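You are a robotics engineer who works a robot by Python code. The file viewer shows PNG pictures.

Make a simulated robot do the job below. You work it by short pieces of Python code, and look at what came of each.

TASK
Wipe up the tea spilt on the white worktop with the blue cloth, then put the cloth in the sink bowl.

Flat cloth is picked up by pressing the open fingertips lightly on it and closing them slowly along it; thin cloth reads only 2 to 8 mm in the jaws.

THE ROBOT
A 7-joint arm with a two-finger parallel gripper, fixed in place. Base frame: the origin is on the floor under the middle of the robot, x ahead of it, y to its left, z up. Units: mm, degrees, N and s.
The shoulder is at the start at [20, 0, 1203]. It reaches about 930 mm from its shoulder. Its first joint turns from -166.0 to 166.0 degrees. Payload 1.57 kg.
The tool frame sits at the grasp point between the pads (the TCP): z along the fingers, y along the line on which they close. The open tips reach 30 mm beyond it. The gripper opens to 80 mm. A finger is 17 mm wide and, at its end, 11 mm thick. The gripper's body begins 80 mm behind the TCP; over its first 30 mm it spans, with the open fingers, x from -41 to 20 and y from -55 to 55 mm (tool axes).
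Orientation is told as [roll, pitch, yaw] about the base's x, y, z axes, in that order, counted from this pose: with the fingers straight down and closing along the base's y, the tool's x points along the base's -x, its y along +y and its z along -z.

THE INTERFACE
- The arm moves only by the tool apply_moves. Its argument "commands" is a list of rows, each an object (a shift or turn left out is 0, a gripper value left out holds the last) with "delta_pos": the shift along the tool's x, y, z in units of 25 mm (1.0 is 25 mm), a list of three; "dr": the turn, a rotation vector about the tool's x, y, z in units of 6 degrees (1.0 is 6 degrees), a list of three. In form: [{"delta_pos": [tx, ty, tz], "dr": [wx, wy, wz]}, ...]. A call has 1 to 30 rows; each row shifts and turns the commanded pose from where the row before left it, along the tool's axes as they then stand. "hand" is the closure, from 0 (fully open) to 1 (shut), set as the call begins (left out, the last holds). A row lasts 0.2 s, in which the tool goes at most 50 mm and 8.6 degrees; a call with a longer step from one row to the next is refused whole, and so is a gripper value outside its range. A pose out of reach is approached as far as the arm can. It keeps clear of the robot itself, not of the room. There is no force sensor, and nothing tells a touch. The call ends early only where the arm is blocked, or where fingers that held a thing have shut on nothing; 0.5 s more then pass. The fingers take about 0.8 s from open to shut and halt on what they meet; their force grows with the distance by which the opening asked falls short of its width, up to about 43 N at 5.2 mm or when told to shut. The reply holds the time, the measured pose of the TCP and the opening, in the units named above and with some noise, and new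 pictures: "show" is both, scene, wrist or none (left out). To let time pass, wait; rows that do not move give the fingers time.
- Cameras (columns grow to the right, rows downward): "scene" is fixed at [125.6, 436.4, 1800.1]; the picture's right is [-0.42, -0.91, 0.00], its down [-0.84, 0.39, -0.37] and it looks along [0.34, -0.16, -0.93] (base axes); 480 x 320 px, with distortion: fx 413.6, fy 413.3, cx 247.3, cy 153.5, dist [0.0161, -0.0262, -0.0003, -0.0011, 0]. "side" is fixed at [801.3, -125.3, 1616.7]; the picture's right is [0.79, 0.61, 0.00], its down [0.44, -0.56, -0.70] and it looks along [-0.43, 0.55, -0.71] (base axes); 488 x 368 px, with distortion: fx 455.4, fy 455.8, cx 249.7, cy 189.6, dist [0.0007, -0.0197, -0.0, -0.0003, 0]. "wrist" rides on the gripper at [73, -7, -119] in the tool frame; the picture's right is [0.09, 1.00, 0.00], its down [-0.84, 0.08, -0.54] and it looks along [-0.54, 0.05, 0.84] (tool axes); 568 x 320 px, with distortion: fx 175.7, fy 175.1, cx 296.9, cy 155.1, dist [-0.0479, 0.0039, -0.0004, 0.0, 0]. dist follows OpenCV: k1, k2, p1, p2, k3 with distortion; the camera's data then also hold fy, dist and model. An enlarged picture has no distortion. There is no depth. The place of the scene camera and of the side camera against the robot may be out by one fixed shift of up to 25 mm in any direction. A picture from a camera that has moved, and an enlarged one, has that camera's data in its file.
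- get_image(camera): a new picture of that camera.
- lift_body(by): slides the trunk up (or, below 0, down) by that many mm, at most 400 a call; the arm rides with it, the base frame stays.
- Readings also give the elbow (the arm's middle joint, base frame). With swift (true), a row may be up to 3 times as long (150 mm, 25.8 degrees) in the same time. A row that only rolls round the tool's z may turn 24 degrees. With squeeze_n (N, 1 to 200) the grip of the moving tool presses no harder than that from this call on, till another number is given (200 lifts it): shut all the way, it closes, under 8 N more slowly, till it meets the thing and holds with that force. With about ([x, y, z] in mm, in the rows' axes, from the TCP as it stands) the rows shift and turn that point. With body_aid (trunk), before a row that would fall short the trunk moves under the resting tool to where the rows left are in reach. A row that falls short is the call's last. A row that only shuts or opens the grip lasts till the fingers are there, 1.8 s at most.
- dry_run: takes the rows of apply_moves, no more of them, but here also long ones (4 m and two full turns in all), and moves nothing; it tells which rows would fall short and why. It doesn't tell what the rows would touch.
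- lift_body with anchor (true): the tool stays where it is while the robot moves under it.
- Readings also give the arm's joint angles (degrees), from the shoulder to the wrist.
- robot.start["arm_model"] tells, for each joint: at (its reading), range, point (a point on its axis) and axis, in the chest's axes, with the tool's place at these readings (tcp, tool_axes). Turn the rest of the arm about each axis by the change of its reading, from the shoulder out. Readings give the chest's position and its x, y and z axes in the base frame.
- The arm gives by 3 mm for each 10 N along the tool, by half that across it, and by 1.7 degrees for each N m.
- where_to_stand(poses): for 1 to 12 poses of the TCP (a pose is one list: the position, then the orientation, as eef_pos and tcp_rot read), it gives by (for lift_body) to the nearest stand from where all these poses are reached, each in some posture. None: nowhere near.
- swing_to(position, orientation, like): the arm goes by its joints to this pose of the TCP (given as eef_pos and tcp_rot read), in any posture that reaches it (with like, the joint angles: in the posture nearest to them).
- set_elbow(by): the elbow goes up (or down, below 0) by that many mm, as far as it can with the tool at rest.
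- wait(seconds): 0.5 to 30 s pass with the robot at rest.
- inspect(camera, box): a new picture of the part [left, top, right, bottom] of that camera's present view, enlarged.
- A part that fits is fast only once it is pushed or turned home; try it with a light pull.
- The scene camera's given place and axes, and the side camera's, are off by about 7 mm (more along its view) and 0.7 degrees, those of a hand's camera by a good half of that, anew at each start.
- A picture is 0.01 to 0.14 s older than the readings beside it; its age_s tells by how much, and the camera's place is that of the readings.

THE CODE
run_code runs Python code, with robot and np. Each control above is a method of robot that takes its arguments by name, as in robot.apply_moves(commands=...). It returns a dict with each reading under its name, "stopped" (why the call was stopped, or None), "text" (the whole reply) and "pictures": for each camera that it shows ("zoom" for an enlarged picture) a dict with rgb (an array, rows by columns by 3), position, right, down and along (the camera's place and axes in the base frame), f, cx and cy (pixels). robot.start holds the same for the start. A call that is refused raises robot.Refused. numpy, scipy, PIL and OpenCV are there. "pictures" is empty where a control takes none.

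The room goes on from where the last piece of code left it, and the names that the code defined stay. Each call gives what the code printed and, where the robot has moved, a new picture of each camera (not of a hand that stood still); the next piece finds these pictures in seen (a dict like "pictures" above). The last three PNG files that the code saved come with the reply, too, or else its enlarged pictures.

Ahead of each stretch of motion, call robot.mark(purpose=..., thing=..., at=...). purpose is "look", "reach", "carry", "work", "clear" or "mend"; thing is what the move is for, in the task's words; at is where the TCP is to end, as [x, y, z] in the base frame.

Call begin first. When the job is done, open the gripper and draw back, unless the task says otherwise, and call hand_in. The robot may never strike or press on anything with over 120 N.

Request:
begin()

```text
The code runs in /workdir/runs/start0.
t: 0.0
eef_pos: [411.2, 123.2, 1189.5]
tcp_rot: [-0.1, 0.0, -0.1]
width: 80.1
joint angles: [-13.1, 10.2, 4.9, 109.3, -1.0, 60.6, 18.4]
elbow: [118.0, 25.0, 1551.4]
trunk travel left (down, up): [-383.0, 97.0]
chest position: [-0.8, 0.7, 1204.0]
chest axes: [[1.0, 0.0, 0.0], [0.0, 1.0, 0.0], [0.0, 0.0, 1.0]]
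at 0 s; pictures: scene, wrist, side
```

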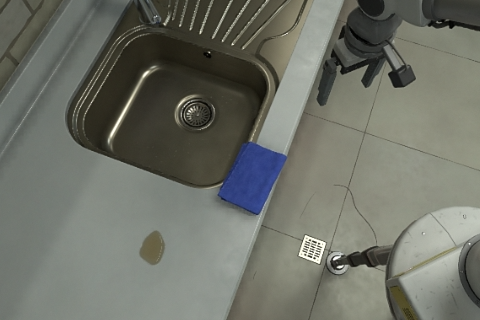

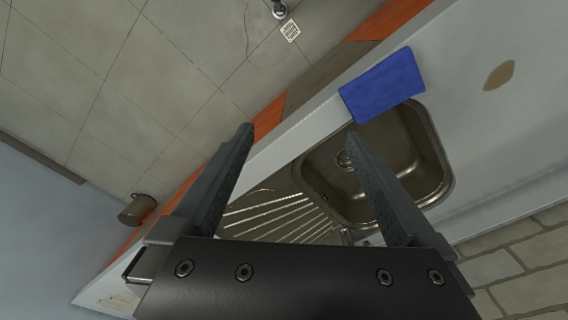

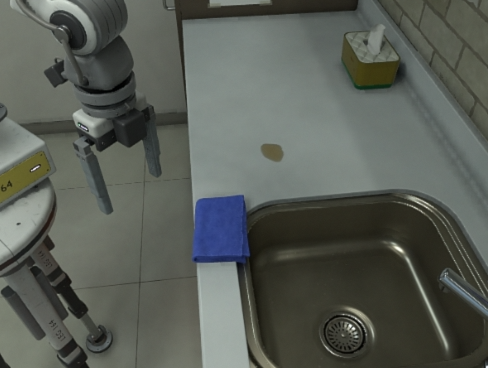

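```python
import numpy as np, cv2
from PIL import Image
print(robot.start.keys())
for k,v in robot.start.items():
    if k!='pictures': print(k,v)
for c,p in robot.start['pictures'].items():
    print(c,{k:v for k,v in p.items() if k!='rgb'})
z1=robot.inspect(camera='scene',box=[200,125,310,230])
z2=robot.inspect(camera='side',box=[170,180,280,280])
z3=robot.inspect(camera='wrist',box=[325,30,445,135])
for i,z in enumerate([z1,z2,z3]):
    p=z['pictures']['zoom']; print({k:v for k,v in p.items() if k!='rgb'},p['rgb'].shape)
    Image.fromarray(p['rgb']).save(f'z{i}.png')
```

```text
dict_keys(['stopped', 'text', 't', 'eef_pos', 'tcp_rot', 'width', 'joint angles', 'elbow', 'trunk travel left (down, up)', 'chest position', 'chest axes', 'pictures', 'arm_model'])
stopped None
text t: 0.0
eef_pos: [411.2, 123.2, 1189.5]
tcp_rot: [-0.1, 0.0, -0.1]
width: 80.1
joint angles: [-13.1, 10.2, 4.9, 109.3, -1.0, 60.6, 18.4]
elbow: [118.0, 25.0, 1551.4]
trunk travel left (down, up): [-383.0, 97.0]
chest position: [-0.8, 0.7, 1204.0]
chest axes: [[1.0, 0.0, 0.0], [0.0, 1.0, 0.0], [0.0, 0.0, 1.0]]
t 0.0
eef_pos [411.2, 123.2, 1189.5]
tcp_rot [-0.1, 0.0, -0.1]
width 80.1
joint angles [-13.1, 10.2, 4.9, 109.3, -1.0, 60.6, 18.4]
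elbow [118.0, 25.0, 1551.4]
trunk travel left (down, up) [-383.0, 97.0]
chest position [-0.8, 0.7, 1204.0]
chest axes [[1.0, 0.0, 0.0], [0.0, 1.0, 0.0], [0.0, 0.0, 1.0]]
arm_model {'at': [-13.14, 10.21, 4.86, 109.27, -0.99, 60.56, 18.4], 'range': [[-164.0, 164.0], [-84.0, 118.0], [-147.0, 147.0], [2.0, 147.0], [-164.0, 164.0], [-115.0, 115.0], [-172.0, 172.0]], 'point': [[20.0, 0.0, -140.0], [20.0, 0.0, 0.0], [38.6, 4.3, 106.3], [114.1, 24.9, 348.3], [220.2, 59.6, 324.6], [411.2, 123.2, 210.9], [411.2, 123.2, 140.9]], 'axis': [[0.0, 0.0, -1.0], [-0.2273, 0.9738, 0.0], [0.1726, 0.0403, 0.9842], [-0.3076, 0.9514, 0.015], [0.8263, 0.2749, -0.4915], [-0.3157, 0.9489, 0.0], [0.0, 0.0, -1.0]], 'slides': [False, False, False, False, False, False, False], 'tcp': [411.2, 123.2, -14.1], 'tool_axes': [[-1.0, 0.0, 0.0], [0.0, 1.0, 0.0], [0.0, 0.0, -1.0]]}
scene {'position': array([ 125.6,  436.4, 1800.1]), 'right': array([-0.4176, -0.9086,  0.    ]), 'down': array([-0.843 ,  0.3874, -0.3731]), 'along': array([ 0.339 , -0.1558, -0.9278]), 'f': 413.6, 'cx': 247.3, 'cy': 153.5, 'fy': 413.3, 'dist': array([ 0.0161, -0.0262, -0.0003, -0.0011,  0.    ]), 'model': 'radial', 'age_s': 0.106}
wrist {'position': array([ 338.6,  116. , 1307.1]), 'right': array([-0.0932,  0.9956,  0.0013]), 'down': array([0.8362, 0.0776, 0.5429]), 'along': array([ 0.5404,  0.0517, -0.8398]), 'f': 175.7, 'cx': 296.9, 'cy': 155.1, 'fy': 175.1, 'dist': array([-0.0479,  0.0039, -0.0004,  0.    ,  0.    ]), 'model': 'radial', 'age_s': 0.031}
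side {'position': array([ 801.3, -125.3, 1616.7]), 'right': array([0.7899, 0.6132, 0.    ]), 'down': array([ 0.4373, -0.5633, -0.701 ]), 'along': array([-0.4299,  0.5537, -0.7132]), 'f': 455.4, 'cx': 249.7, 'cy': 189.6, 'fy': 455.8, 'dist': array([ 0.0007, -0.0197, -0.    , -0.0003,  0.    ]), 'model': 'radial', 'age_s': 0.088}
{'position': array([ 125.6,  436.4, 1800.1]), 'right': array([-0.4176, -0.9086,  0.    ]), 'down': array([-0.843 ,  0.3874, -0.3731]), 'along': array([ 0.339 , -0.1558, -0.9278]), 'f': 1259.4, 'cx': 216.3, 'cy': 86.9, 'age_s': 0.106} (320, 480, 3)
{'position': array([ 801.3, -125.3, 1616.7]), 'right': array([0.7899, 0.6132, 0.    ]), 'down': array([ 0.4373, -0.5633, -0.701 ]), 'along': array([-0.4299,  0.5537, -0.7132]), 'f': 1697.7, 'cx': 336.0, 'cy': 35.7, 'age_s': 0.088} (372, 488, 3)
{'position': array([ 338.6,  116. , 1307.1]), 'right': array([-0.0932,  0.9956,  0.0013]), 'down': array([0.8362, 0.0776, 0.5429]), 'along': array([ 0.5404,  0.0517, -0.8398]), 'f': 496.6, 'cx': 22.0, 'cy': 376.0, 'age_s': 0.031} (319, 568, 3)
at 0 s; pictures: z0.png, z1.png, z2.png
```

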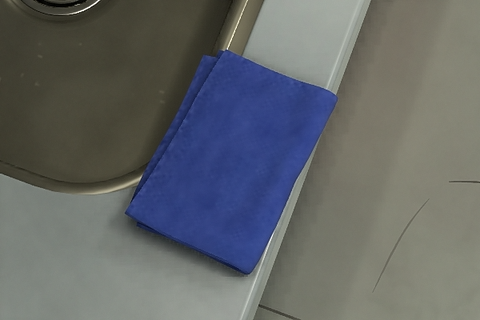

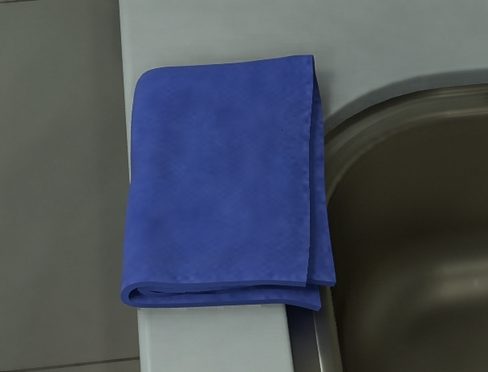

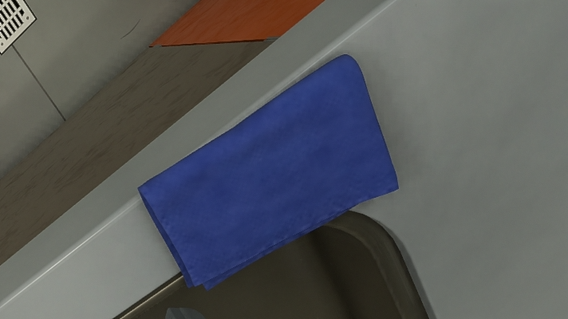

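```python
from scipy.spatial.transform import Rotation as Rot
def ray(p,u,v):
    f=p['f']; fy=p.get('fy',f)
    if 'dist' in p:
        K=np.array([[f,0,p['cx']],[0,fy,p['cy']],[0,0,1.]])
        x,y=cv2.undistortPoints(np.array([[[u,v]]],float),K,np.array(p['dist'],float))[0,0]
    else: x=(u-p['cx'])/f; y=(v-p['cy'])/fy
    d=np.array(p['along'])+x*np.array(p['right'])+y*np.array(p['down'])
    return np.array(p['position'],float),d/np.linalg.norm(d)
def onz(p,u,v,z):
    o,d=ray(p,u,v); return o+d*(z-o[2])/d[2]
def tri(*obs):
    A=np.zeros((3,3));b=np.zeros(3);rs=[]
    for p,u,v in obs:
        o,d=ray(p,u,v);M=np.eye(3)-np.outer(d,d);A+=M;b+=M@o;rs.append((o,M))
    X=np.linalg.solve(A,b)
    return X.round(1),[round(float(np.linalg.norm(M@(X-o))),1) for o,M in rs]
def proj(p,X):
    d=np.array(X,float)-p['position'];x=d@p['right']/(d@p['along']);y=d@p['down']/(d@p['along'])
    if 'dist' in p:
        k1,k2,p1,p2,k3=p['dist'];r=x*x+y*y;s=1+k1*r+k2*r*r+k3*r**3
        x,y=x*s+2*p1*x*y+p2*(r+2*x*x),y*s+p1*(r+2*y*y)+2*p2*x*y
    return np.array([p['cx']+p['f']*x,p['cy']+p.get('fy',p['f'])*y])
def zoom(cam,box,name=None,s=2):
    p=robot.inspect(camera=cam,box=box)['pictures']['zoom']
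    if name: Image.fromarray(p['rgb']).resize((p['rgb'].shape[1]*s,p['rgb'].shape[0]*s),Image.LANCZOS).save(name)
    return p
P0=robot.start['pictures']
a,b,c=[z['pictures']['zoom'] for z in (z1,z2,z3)]
print('near fold',tri((a,338,96),(b,122,287),(c,139,188)))
print('near top free',tri((a,222,51),(b,307,283),(c,194,286)))
print('far top free',tri((a,126,212),(b,313,55),(c,398,188)))
print('far fold',tri((a,249,273),(b,140,73),(c,350,56)))
sa=zoom('scene',[120,215,190,280],'a.png');sb=zoom('side',[240,125,305,180],'b.png');sc=zoom('wrist',[465,45,535,105],'c.png')
```

```text
near fold (array([407. , 209.3, 922.3]), [5.2, 0.9, 5.9])
near top free (array([478. , 271.1, 920.7]), [5.8, 2.7, 7.2])
far top free (array([387.6, 389.7, 932.2]), [5.2, 2.8, 6.9])
far fold (array([312.9, 327.5, 919.3]), [4.8, 2.7, 6.9])
at 0 s; pictures: a.png, b.png, c.png
```

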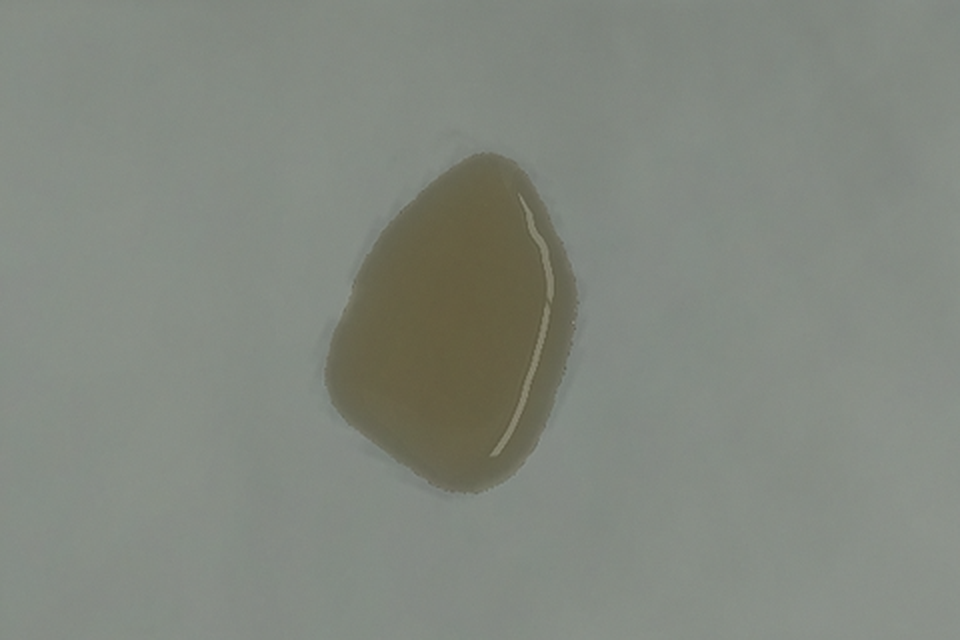

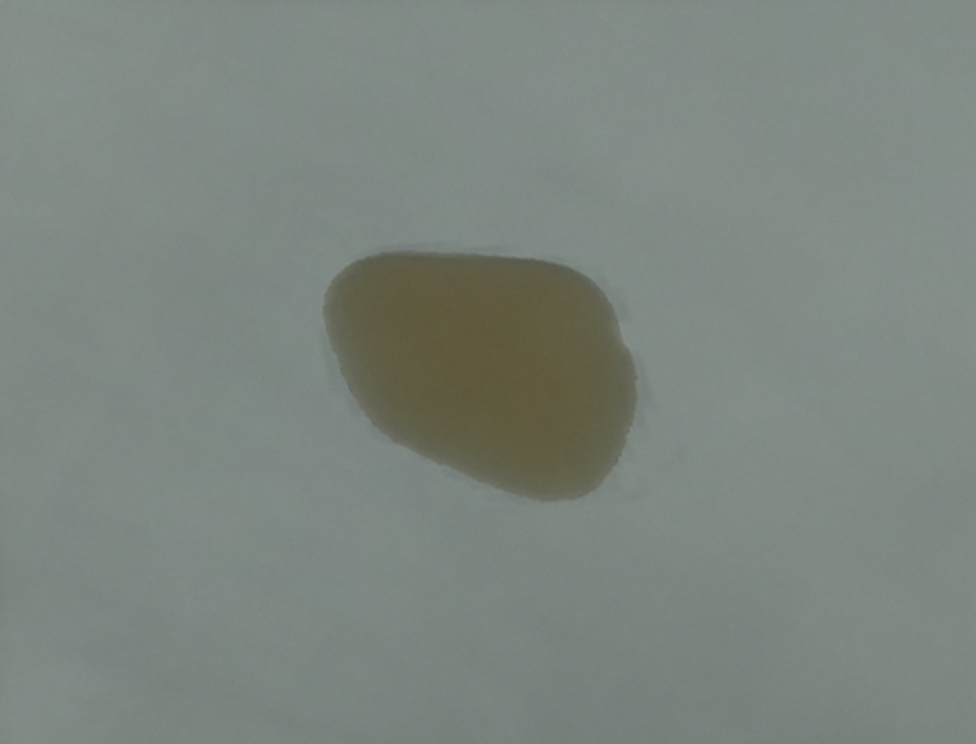

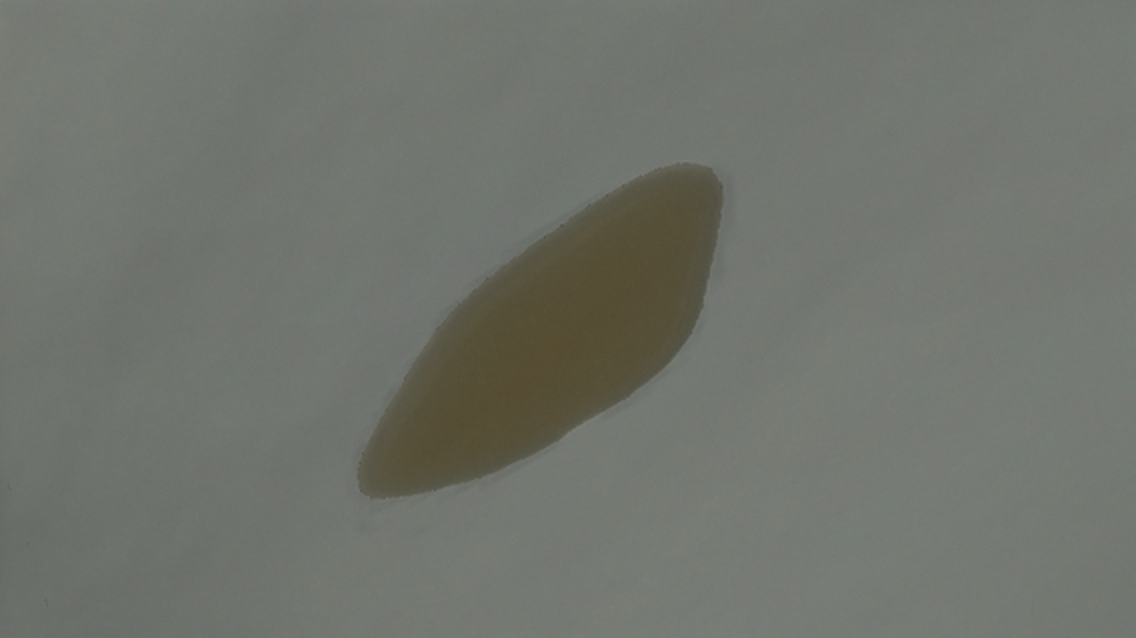

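```python
def teamask(p):
    r=p['rgb'].astype(float);m=((r[...,0]-r[...,2])>12).astype(np.uint8)
    n,l,st,ce=cv2.connectedComponentsWithStats(m);i=1+np.argmax(st[1:,4]);return (l==i).astype(np.uint8),ce[i]
obs=[(p,*teamask(p)[1]) for p in (sa,sb,sc)]
print('tea',tri(*obs),tri(*obs[:2]),tri(*obs[1:]),tri(obs[0],obs[2]))
fa=zoom('scene',[305,30,405,115],'a.png');fb=zoom('side',[60,110,190,225],'b.png');fc=zoom('wrist',[200,90,400,200],'c.png')
```

```text
tea (array([340.6, 559.6, 911. ]), [3.3, 4.0, 5.7]) (array([338.4, 560. , 905. ]), [0.3, 0.3]) (array([344.6, 552. , 918.6]), [3.9, 3.9]) (array([340.2, 559.8, 915.1]), [4.0, 4.0])
at 0 s; pictures: a.png, b.png, c.png
```

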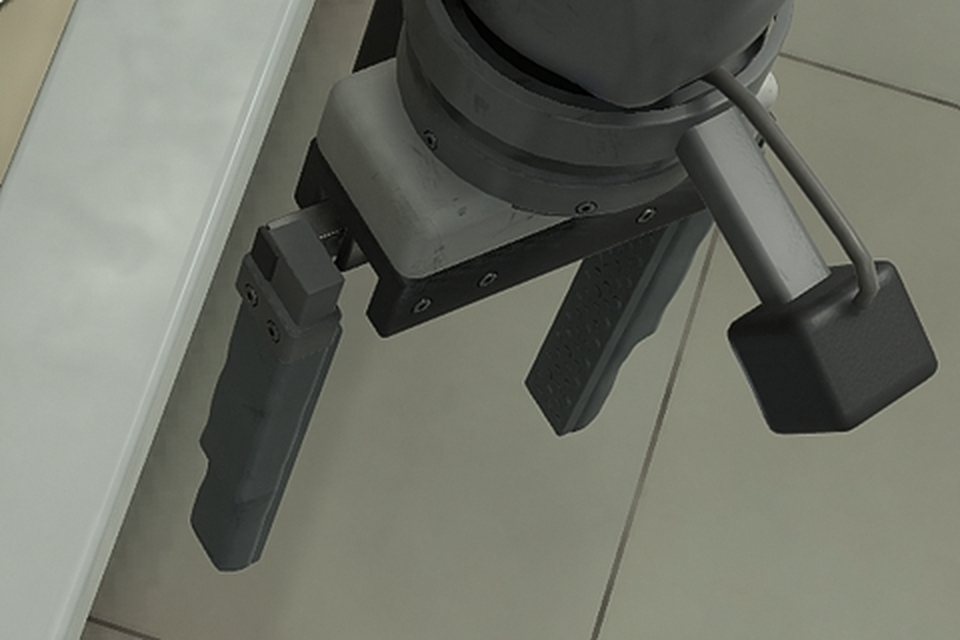

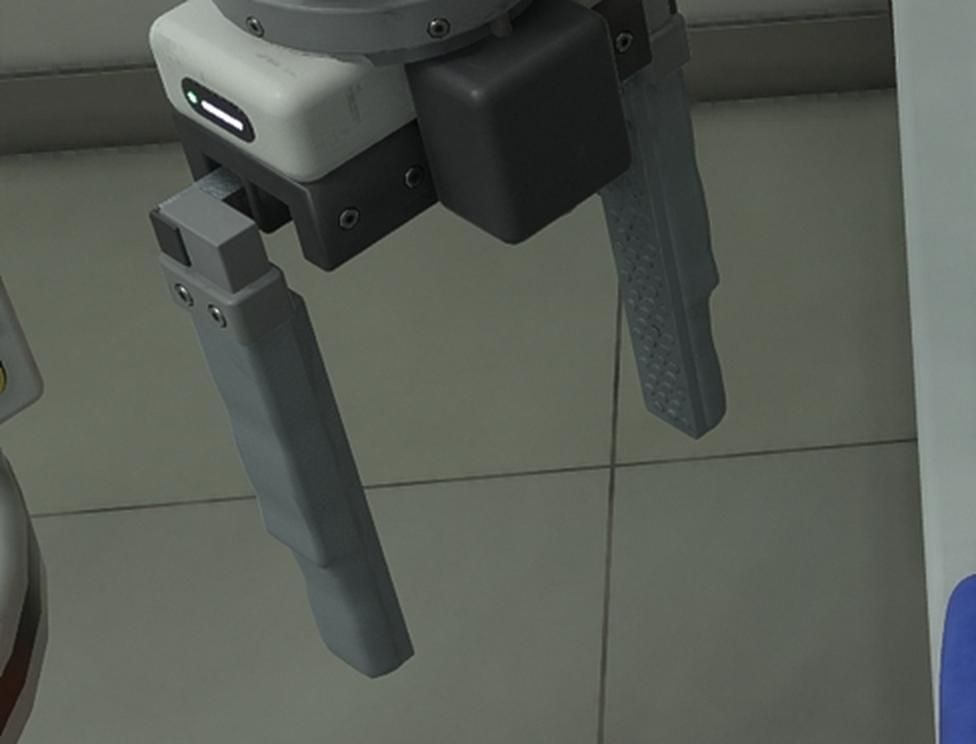

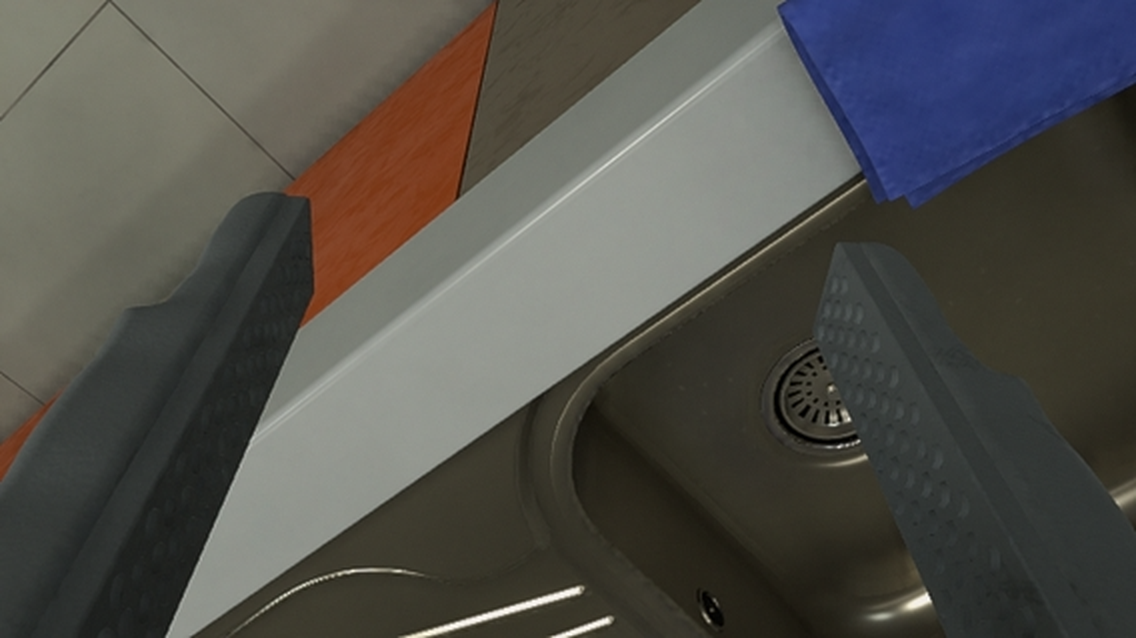

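```python
R0=np.diag([-1.,1,-1])
def Rof(rpy): return Rot.from_euler('xyz',rpy,degrees=True).as_matrix()@R0
pos0=np.array(robot.start['eef_pos']);Rs=Rof(robot.start['tcp_rot'])
for nm,p in (('scene',fa),('side',fb),('wrist',fc)):
    for sx in (-8.5,8.5):
        for sy in (-40,40):
            X=pos0+Rs@np.array([sx,sy,30]);print(nm,sx,sy,X.round(1),(2*proj(p,X)).round(0))
    print(p['f'])
da=zoom('scene',[170,90,225,135],'a.png');db=zoom('side',[312,305,375,360],'b.png');dc=zoom('scene',[290,225,360,280],'c.png')
```

```text
scene -8.5 -40 [ 419.6   83.1 1159.6] [493. 324.]
scene -8.5 40 [ 419.8  163.1 1159.4] [199. 444.]
scene 8.5 -40 [ 402.6   83.2 1159.6] [529. 379.]
scene 8.5 40 [ 402.8  163.2 1159.4] [234. 502.]
1557.7
side -8.5 -40 [ 419.6   83.1 1159.6] [450. 692.]
side -8.5 40 [ 419.8  163.1 1159.4] [731. 476.]
side 8.5 -40 [ 402.6   83.2 1159.6] [395. 654.]
side 8.5 40 [ 402.8  163.2 1159.4] [677. 443.]
1475.2
wrist -8.5 -40 [ 419.6   83.1 1159.6] [312. 289.]
wrist -8.5 40 [ 419.8  163.1 1159.4] [774. 327.]
wrist 8.5 -40 [ 402.6   83.2 1159.6] [308. 195.]
wrist 8.5 40 [ 402.8  163.2 1159.4] [797. 238.]
488.1
at 0 s; pictures: a.png, b.png, c.png
```

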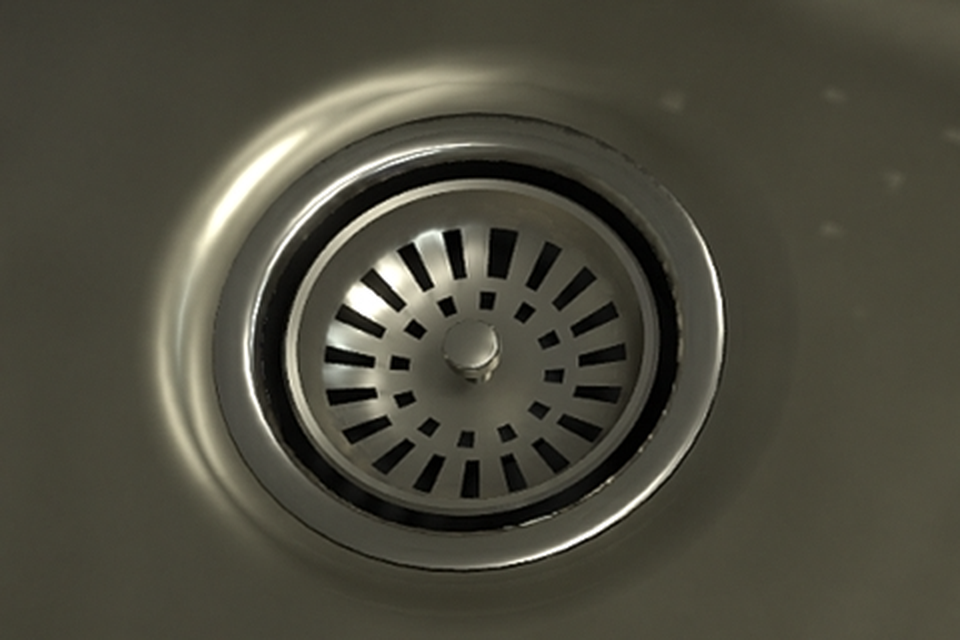

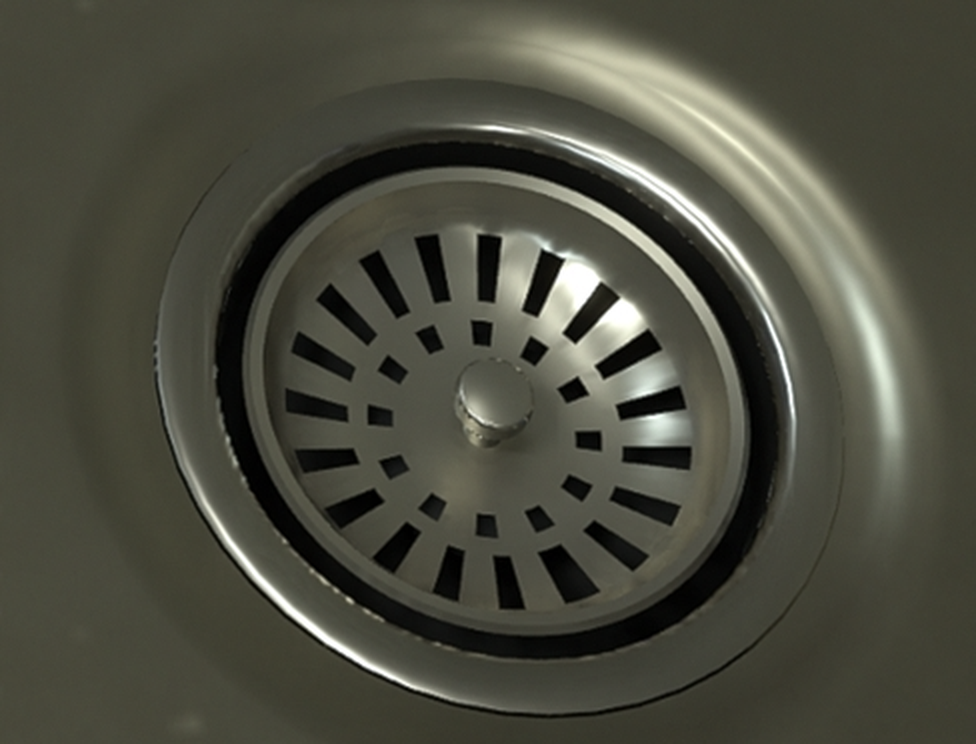

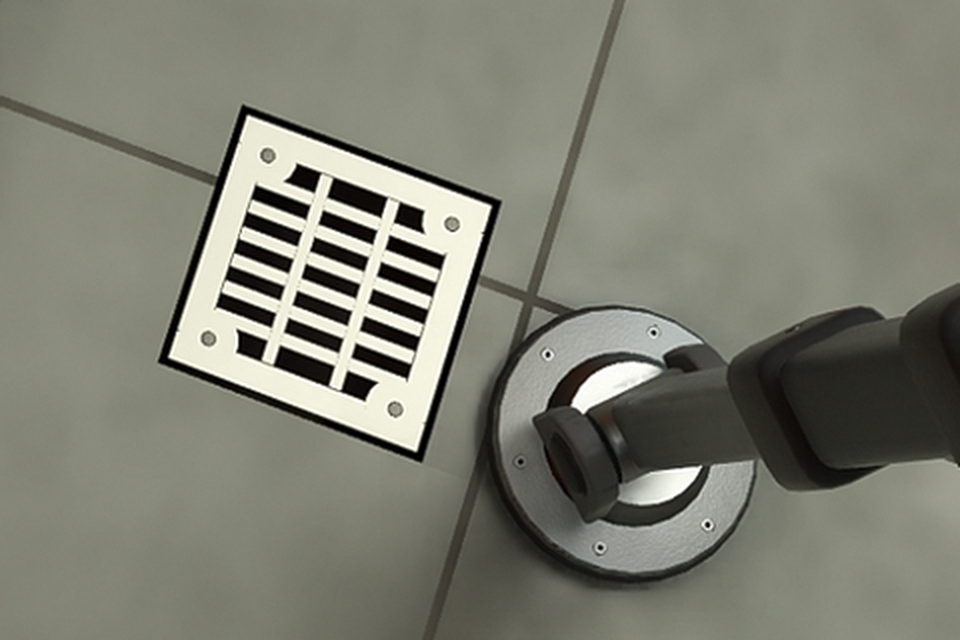

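```python
wa=zoom('wrist',[262,0,322,52],'a.png');wb=zoom('wrist',[325,140,370,175],'b.png');wc=zoom('wrist',[150,200,470,320],'c.png')
```

```text
at 0 s; pictures: a.png, b.png, c.png
```

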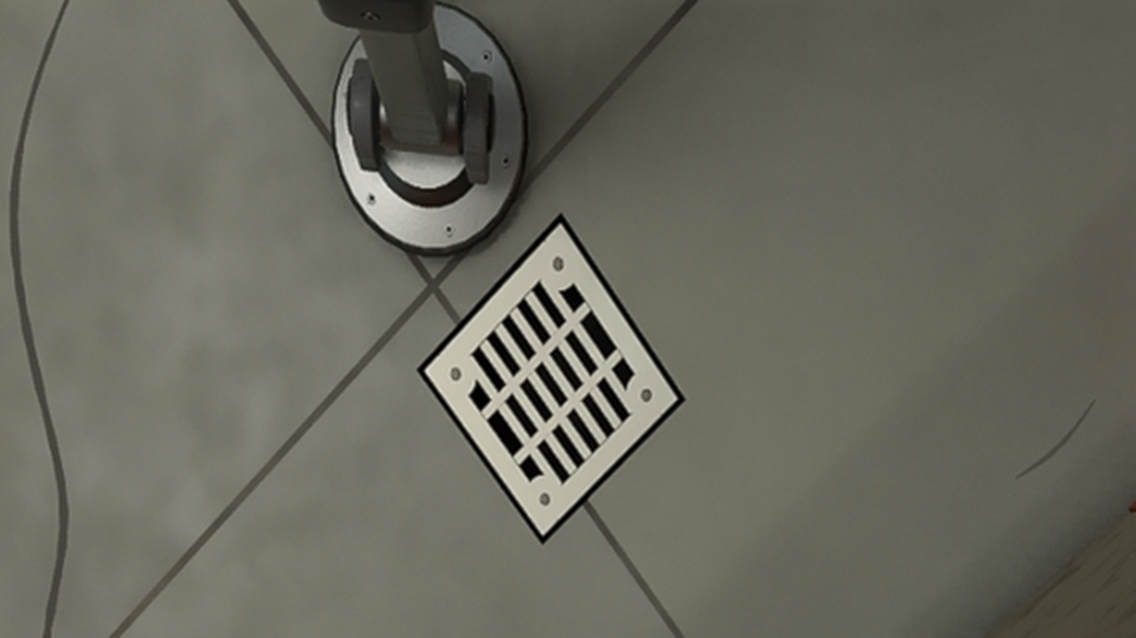

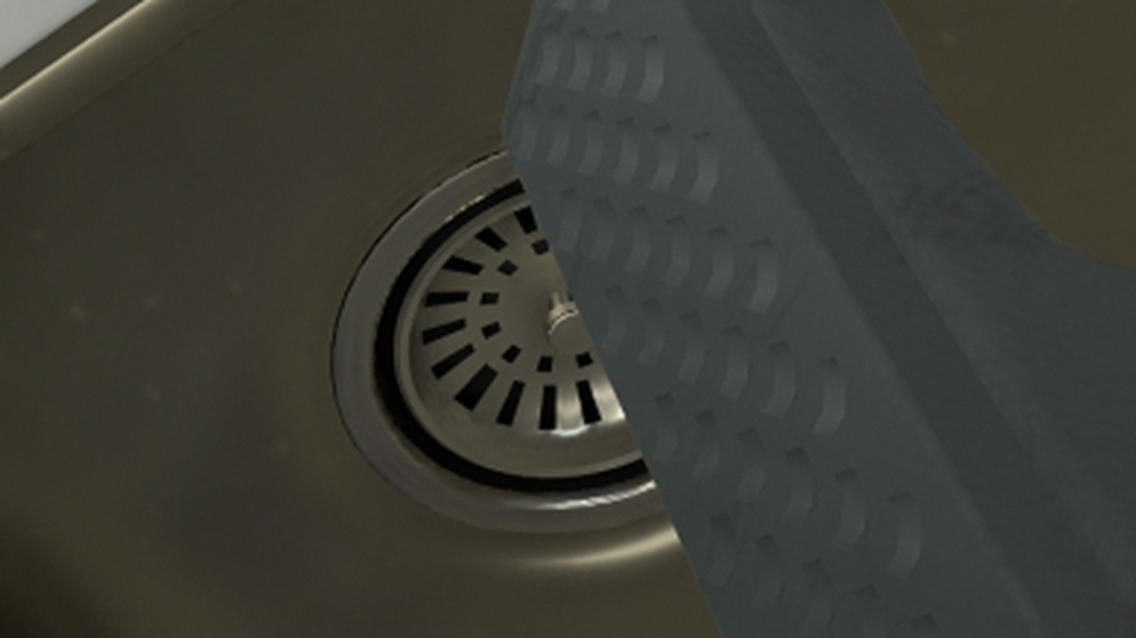

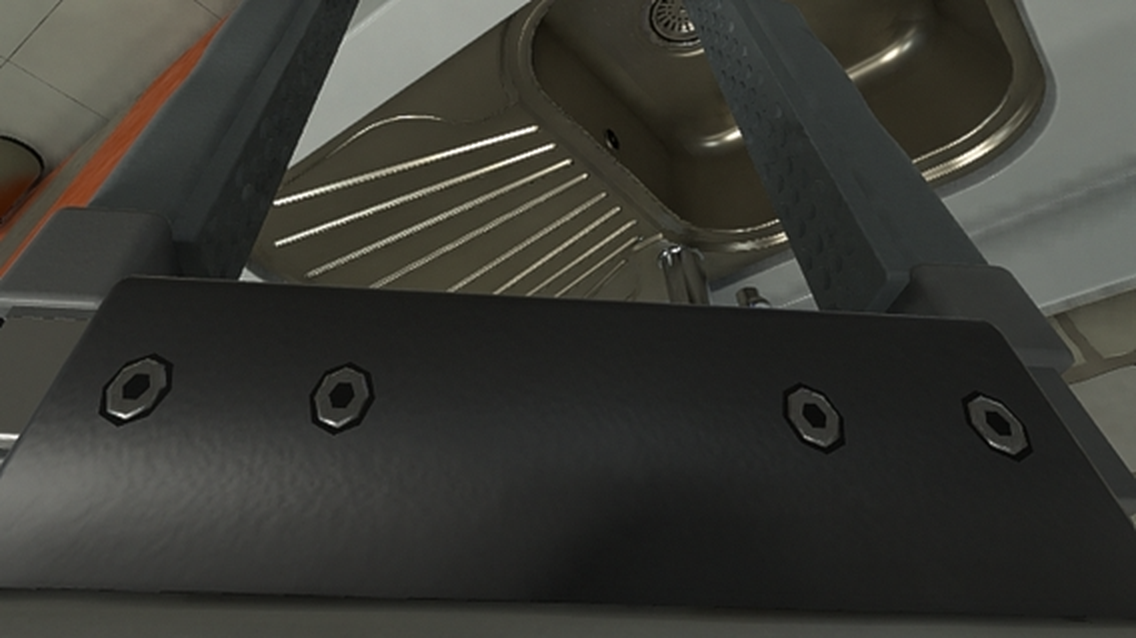

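```python
ga=zoom('scene',[0,0,480,320],'a.png',3);gb=zoom('side',[0,0,488,368],'b.png',3);gc=zoom('wrist',[200,0,568,260],'c.png',3)
```

```text
at 0 s; pictures: a.png, b.png, c.png
```

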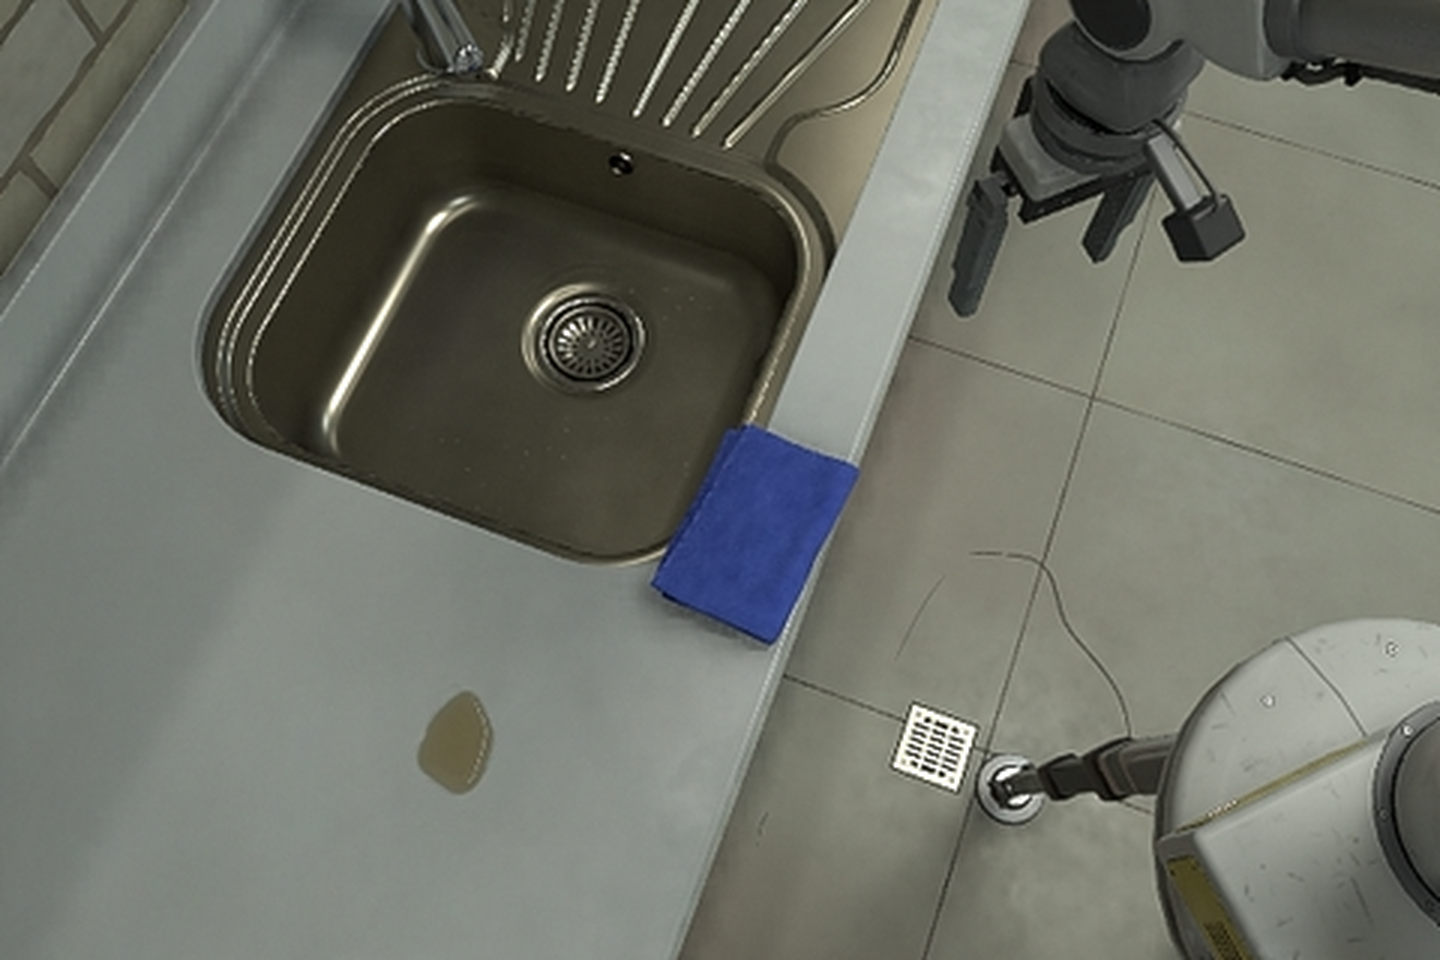

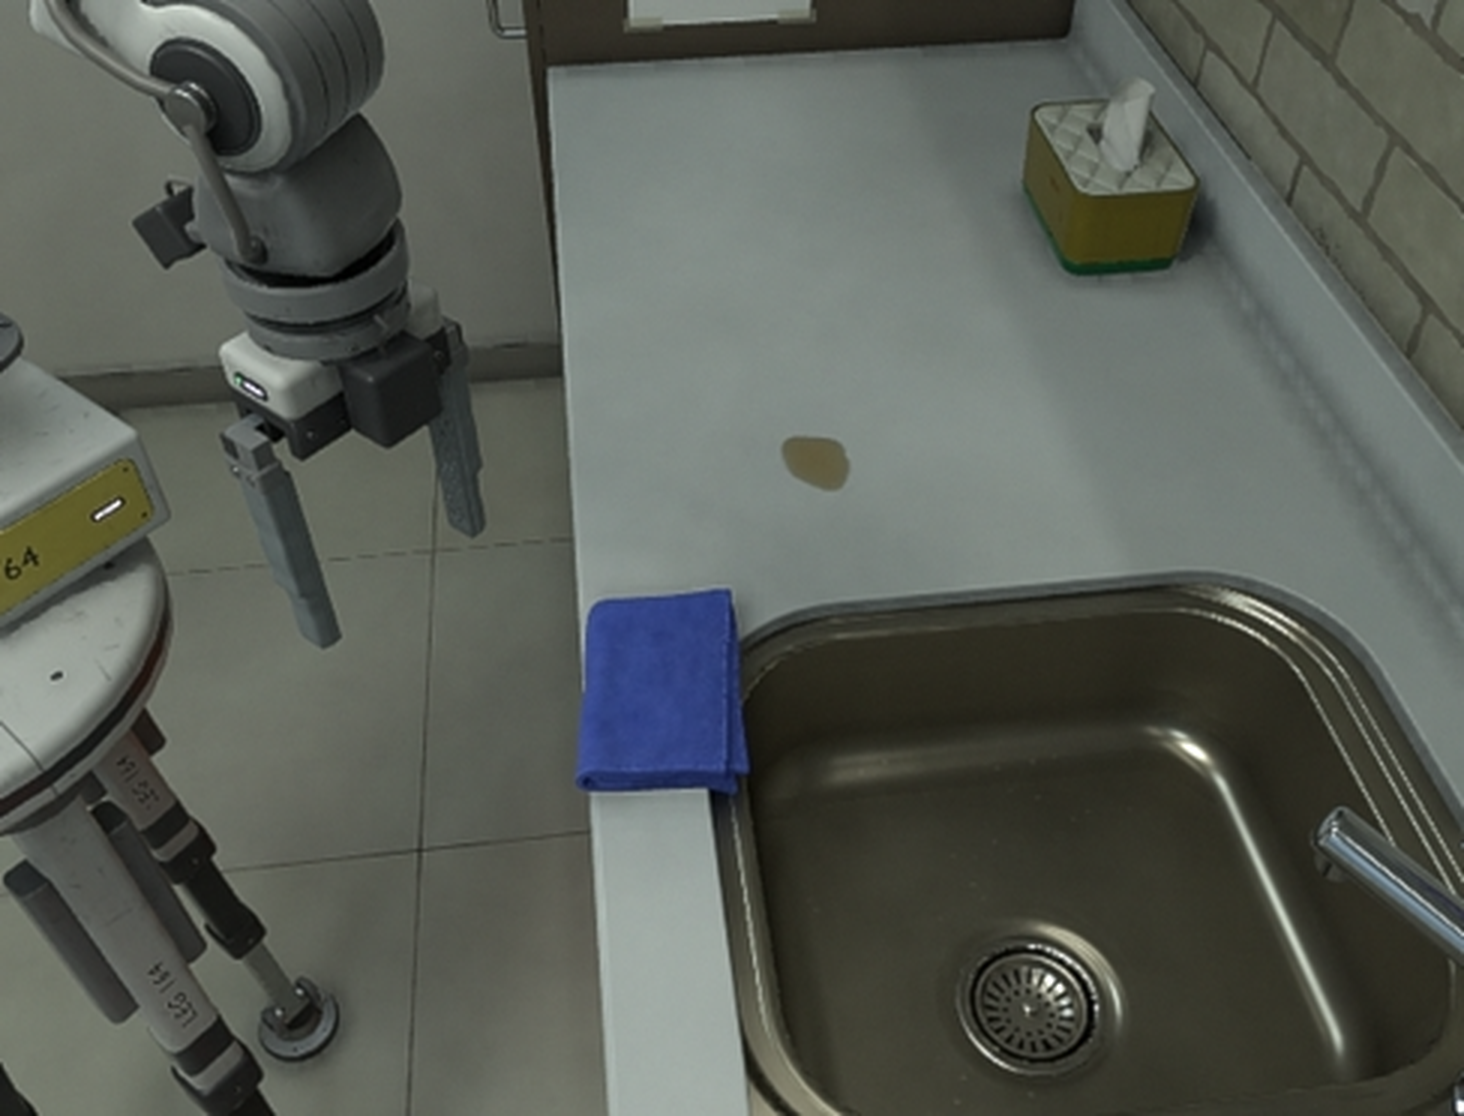

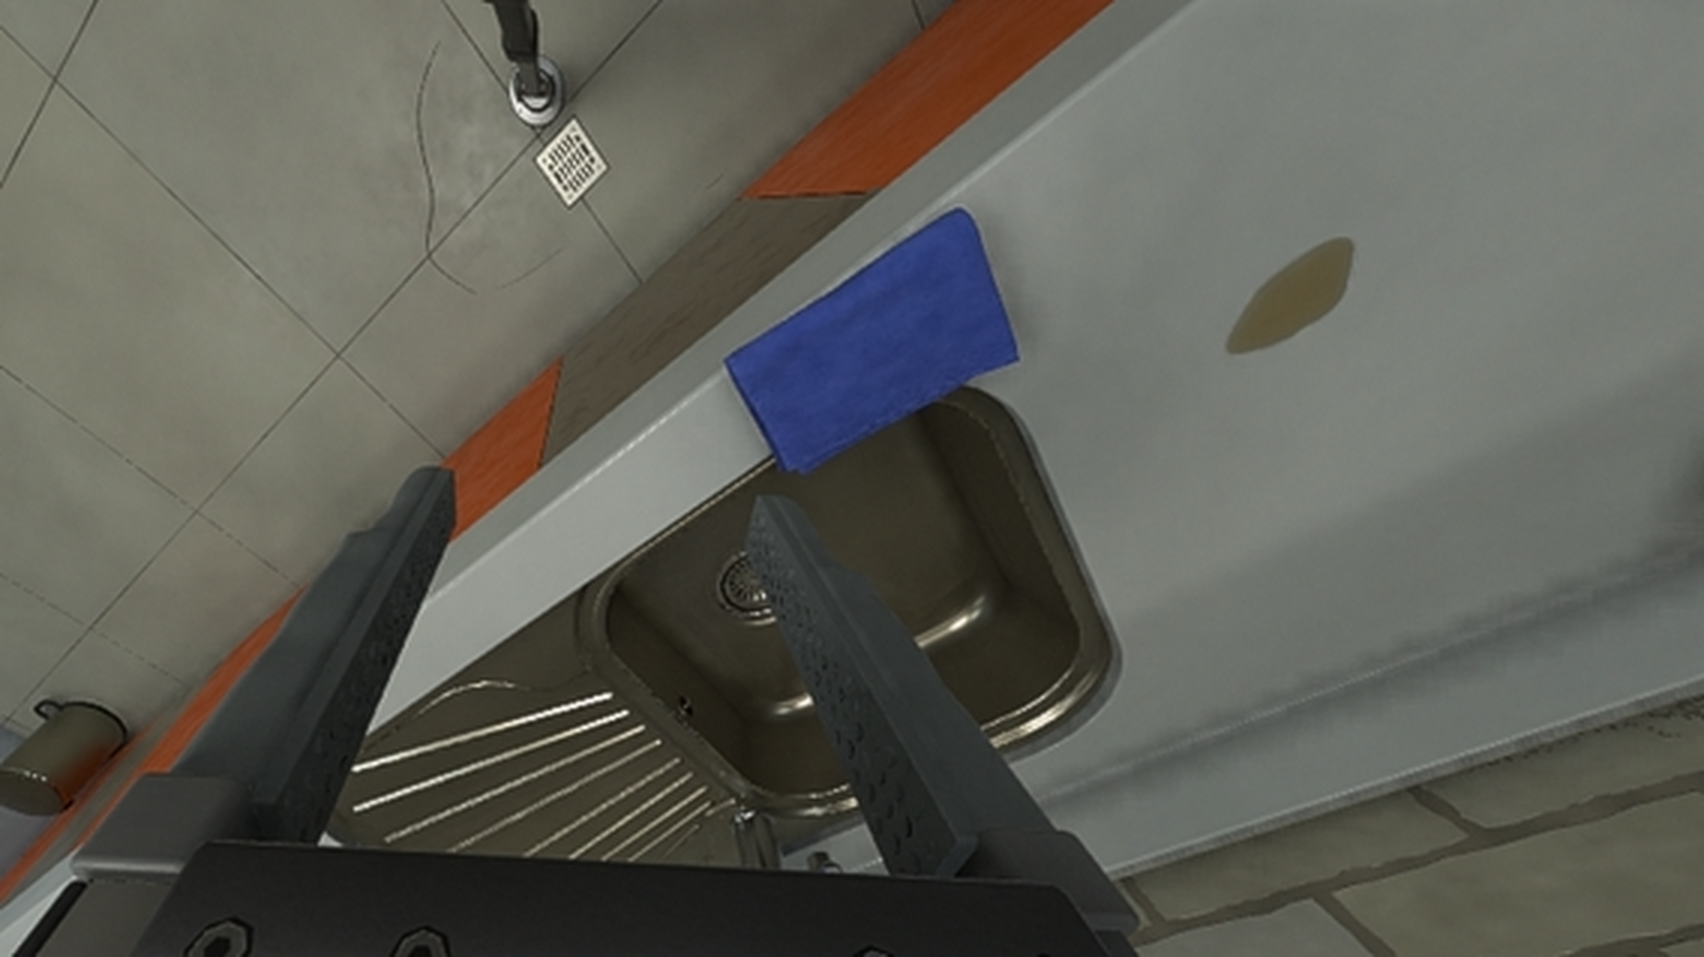

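```python
from scipy.optimize import least_squares
# observation: (point, cam, picture, u, v, sigma px)
OBS=[]
def ob(n,cam,p,u,v,s=1,sig=1.0): OBS.append((n,cam,p,(u+.5)/s-.5,(v+.5)/s-.5,sig))
for n,u,w in (('fA',(267,155),(544,499)),('fB',(452,223),(455,374)),('fC',(395,409),(558,264)),('fD',(208,338),(646,395)),('fX',(529,296),(432,287))):
    ob(n,'scene',dc,*u,2,1.5);ob(n,'wrist',wa,*w,2,1)
ob('fY','scene',ga,1092,399,3,.6);ob('fY','wrist',gc,338,355,3,.6)
ob('knob','scene',da,471,346,2,1.5);ob('knob','side',db,495,393,2,1.5);ob('knob','wrist',wb,572,333,2,2)
ob('slot','scene',da,502,253,2,1.5);ob('slot','side',db,568,575,2,1.5);ob('slot','wrist',wb,476,388,2,1)
ob('c_nt','scene',a,222,51,1,1.5);ob('c_nt','side',b,307,282,1,1.5);ob('c_nt','wrist',fc,888,201,2,1)
ob('c_ft','scene',a,125,212,1,1.5);ob('c_ft','side',b,313,55,1,1.5);ob('c_ft','wrist',c,398,188,1,1)
ob('c_n2','scene',a,203,55,1,1.5);ob('c_n2','side',b,335,281,1,1.5);ob('c_n2','wrist',fc,916,208,2,1)
for cam,o in zip(('scene','side','wrist'),obs): ob('tea',cam,o[0],o[1],o[2],1,2.5)
ob('teaN','scene',sa,352,292,2,3);ob('teaN','side',sb,623,342,2,3);ob('teaN','wrist',sc,568,434,2,3)
ob('T--','scene',fa,526,383,2);ob('T+-','scene',fa,559,435,2)
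ob('T-+','side',fb,697,438,2);ob('T++','side',fb,647,408,2);ob('T--','side',fb,413,655,2)
ob('T--','wrist',fc,314,293,2);ob('T+-','wrist',fc,309,198,2);ob('T-+','wrist',fc,814,334,2);ob('T++','wrist',fc,838,243,2)
ob('S0','wrist',wc,136,388,2);ob('S1','wrist',wc,342,398,2);ob('S2','wrist',wc,814,417,2);ob('S3','wrist',wc,998,425,2)
ob('S3','scene',fa,421,305,2);ob('S2','scene',fa,488,279,2);ob('S0','scene',fa,647,215,2,1000);ob('S1','scene',fa,647,215,2)
CI={'scene':0,'side':6,'wrist':12}
def corr(p,cam,x=None):
    x=CAL if x is None else x
    i=CI[cam];M=np.array([p['right'],p['down'],p['along']]).T
    q=dict(p);q['position']=np.array(p['position'])+M@x[i:i+3]+(x[18:21] if cam!='wrist' else 0)
    M=M@Rot.from_rotvec(np.radians(x[i+3:i+6])).as_matrix()
    q['right'],q['down'],q['along']=M.T;return q
POSES={'':(pos0,Rs,80.1)}
def bundle(verbose=True):
    global CAL,PTS
    names=sorted({o[0] for o in OBS if o[0][0] not in 'TS'})
    x0=list(np.zeros(21))+[8,0,30, 20,35,19,-85]
    for n in names: x0+=list(tri(*[(o[2],o[3],o[4]) for o in OBS if o[0]==n])[0])
    def pt(n,x):
        if n[0]=='T':
            P,R,w=POSES[n[3:]]
            return P+R@np.array([(1 if n[1]=='+' else -1)*x[21],(1 if n[2]=='+' else -1)*(w/2+x[22]),x[23]])
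        if n[0]=='S':
            P,R,w=POSES[n[2:]]
            return P+R@np.array([x[24],[-x[25],-x[26],x[26],x[25]][int(n[1])],x[27]])
        i=28+3*names.index(n);return x[i:i+3]
    def res(x):
        r=[]
        for n,cam,p,u,v,s in OBS: r+=list((proj(corr(p,cam,x),pt(n,x))-[u,v])/s)
        r+=list(x[:21]/np.array([4,4,8,.5,.5,.5]*2+[2.5,2.5,6,.3,.3,.3]+[12]*3))
        r+=[(x[21]-8.2)/.5,x[22]/.5,(x[23]-30)/.5]
        for n in names:
            if n[0]=='f': r.append(pt(n,x)[2]/2)
        return np.array(r)
    s=least_squares(res,np.array(x0,float),loss='soft_l1',f_scale=2);CAL=s.x
    cov=np.linalg.inv(s.jac.T@s.jac);sd=np.sqrt(np.diag(cov))
    PTS={n:pt(n,s.x) for n in names}
    np.set_printoptions(suppress=True,precision=2,linewidth=150)
    print(s.cost,s.x[:18].reshape(3,6),s.x[18:28],sep='\n')
    for i,n in enumerate(names): print(n,PTS[n].round(1),sd[28+3*i:31+3*i].round(1))
    if verbose:
        for i,o in enumerate(OBS):
            if np.abs(s.fun[2*i:2*i+2]).max()>1.3: print(o[0],o[1],s.fun[2*i:2*i+2])
bundle()
```

```text
11.793967709431998
[[-2.61 -0.89 -4.86 -0.07 -0.04 -0.35]
 [-1.57  2.09 -1.69 -0.09  0.24  0.05]
 [-2.44 -1.97  9.4  -0.09 -0.29  0.  ]]
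[ 12.5   -2.07   2.63   8.12   0.75  29.95  19.34  33.6   18.42 -88.5 ]
c_ft [398.6 390.3 923.2] [1.2 1.8 2.2]
c_n2 [495.7 285.  904.2] [1.3 1.2 2.2]
c_nt [489.6 269.7 913.5] [1.2 1.2 2.2]
fA [328.5  64.2   0. ] [4.5 1.7 1.9]
fB [277.8  13.2   0.1] [4.5 1.7 1.9]
fC [226.8  64.3   0.1] [4.5 1.7 1.9]
fD [277.7 115.1   0.1] [4.5 1.7 1.9]
fX [242.3  -0.2   0.1] [4.5 1.7 1.9]
fY [ 662.9 -422.2   -0. ] [5.3 3.4 2. ]
knob [698.6 341.6 740.6] [2.4 1.7 3.4]
slot [720.6 327.3 731.9] [2.5 1.6 3.5]
tea [350.8 563.1 900. ] [1.6 2.8 2.7]
teaN [368.3 580.8 901.5] [1.7 3.  2.7]
c_nt scene [ 1.55 -0.59]
c_nt wrist [ 1.37 -0.34]
at 0 s; pictures: none, as the robot has not moved
```

```python
GA=corr(ga,'scene');GB=corr(gb,'side');A=corr(a,'scene');B=corr(b,'side');C=corr(c,'wrist')
e=[onz(GB,u/3,v/3,900) for u,v in ((549,68),(574,540),(591,800),(607,1110))];print(np.round(e))
d=e[0]-e[-1];print(np.degrees(np.arctan2(d[1],d[0])))
print('cutout',[onz(GB,u/3,v/3,900).round() for u,v in ((709,792),(747,1110),(830,606),(1160,572),(1385,660))])
print('near fold',tri((A,338,96),(B,122,287),(C,139,188)))
print('far fold',tri((A,249,273),(B,140,73),(C,350,56)))
print('tap',tri((GA,467/3,57/3),(GB,1333/3,828/3)))
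ang=np.arctan2(d[1],d[0]);U=np.array([np.cos(ang),np.sin(ang),0]);V=np.array([np.sin(ang),-np.cos(ang),0]) # U along the worktop (to the left), V into it
def uv(X): return np.array([X@U,X@V,X[2]])
def W(u,v,z): return u*U+v*V+np.array([0,0,z])
def ortho(p,z,ur,vr,s=3,step=20):
    us=np.arange(ur[1],ur[0],-1/s);vs=np.arange(vr[0],vr[1],1/s)
    X=us[:,None,None]*U+vs[None,:,None]*V+np.array([0,0,z])
    m=proj(p,X).astype(np.float32);im=cv2.remap(np.ascontiguousarray(p['rgb']),m[0],m[1],cv2.INTER_CUBIC)
    for u in range(int(np.ceil(ur[0]/step))*step,ur[1],step):
        y=int((ur[1]-u)*s);cv2.line(im,(0,y),(8,y),(255,255,0),1);cv2.putText(im,str(u),(10,y+4),0,.4,(255,255,0))
        for v in range(int(np.ceil(vr[0]/step))*step,vr[1],step): cv2.circle(im,(int((v-vr[0])*s),y),1,(255,255,0),-1)
    for v in range(int(np.ceil(vr[0]/step))*step,vr[1],step):
        x=int((v-vr[0])*s);cv2.putText(im,str(v),(x-12,12),0,.4,(255,255,0))
    return im
for n in ('c_ft','c_nt','c_n2','tea','knob'): print(n,uv(PTS[n]))
print('edge',[uv(x) for x in e],'tcp',uv(pos0))
Image.fromarray(np.hstack([ortho(A,915,(-170,80),(420,620)),ortho(B,915,(-170,80),(420,620))])).save('a.png')
Image.fromarray(np.hstack([ortho(GA,900,(-450,400),(400,1050),1,50),ortho(GB,900,(-450,400),(400,1050),1,50)])).save('b.png')
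SA=corr(sa,'scene');m,_=teamask(sa);cn=cv2.findContours(m,cv2.RETR_EXTERNAL,cv2.CHAIN_APPROX_NONE)[0][0][:,0]
TEA=np.array([uv(onz(SA,*q,900)) for q in cn]);print(TEA.min(0),TEA.max(0))
cb=zoom('side',[185,225,260,280],'c.png')
```

```text
[[-301.  939.  900.]
 [ 259.  376.  900.]
 [ 429.  208.  900.]
 [ 570.   65.  900.]]
134.9082856056553
cutout [array([485., 258., 900.]), array([629., 111., 900.]), array([452., 439., 900.]), array([625., 617., 900.]), array([788., 634., 900.])]
near fold (array([417.9, 207.3, 916.2]), [0.4, 1.3, 1.5])
far fold (array([323.4, 326.1, 912.8]), [0.7, 0.6, 1.0])
tap (array([ 811.4,  362.3, 1035. ]), [0.0, 0.0])
c_ft [ -5.01 557.83 923.22]
c_nt [-154.59  537.17  913.47]
c_n2 [-148.16  552.28  904.18]
tea [151.12 645.99 900.02]
knob [-251.26  735.91  740.57]
edge [array([877.12, 449.8 , 900.  ]), array([ 83.58, 448.85, 900.  ]), array([-155.78,  450.59,  900.  ]), array([-356.41,  449.8 ,  900.  ])] tcp [-203.04  378.2  1189.5 ]
[112.64 620.22 900.  ] [182.23 672.37 900.  ]
at 0 s; pictures: a.png, b.png, c.png
```

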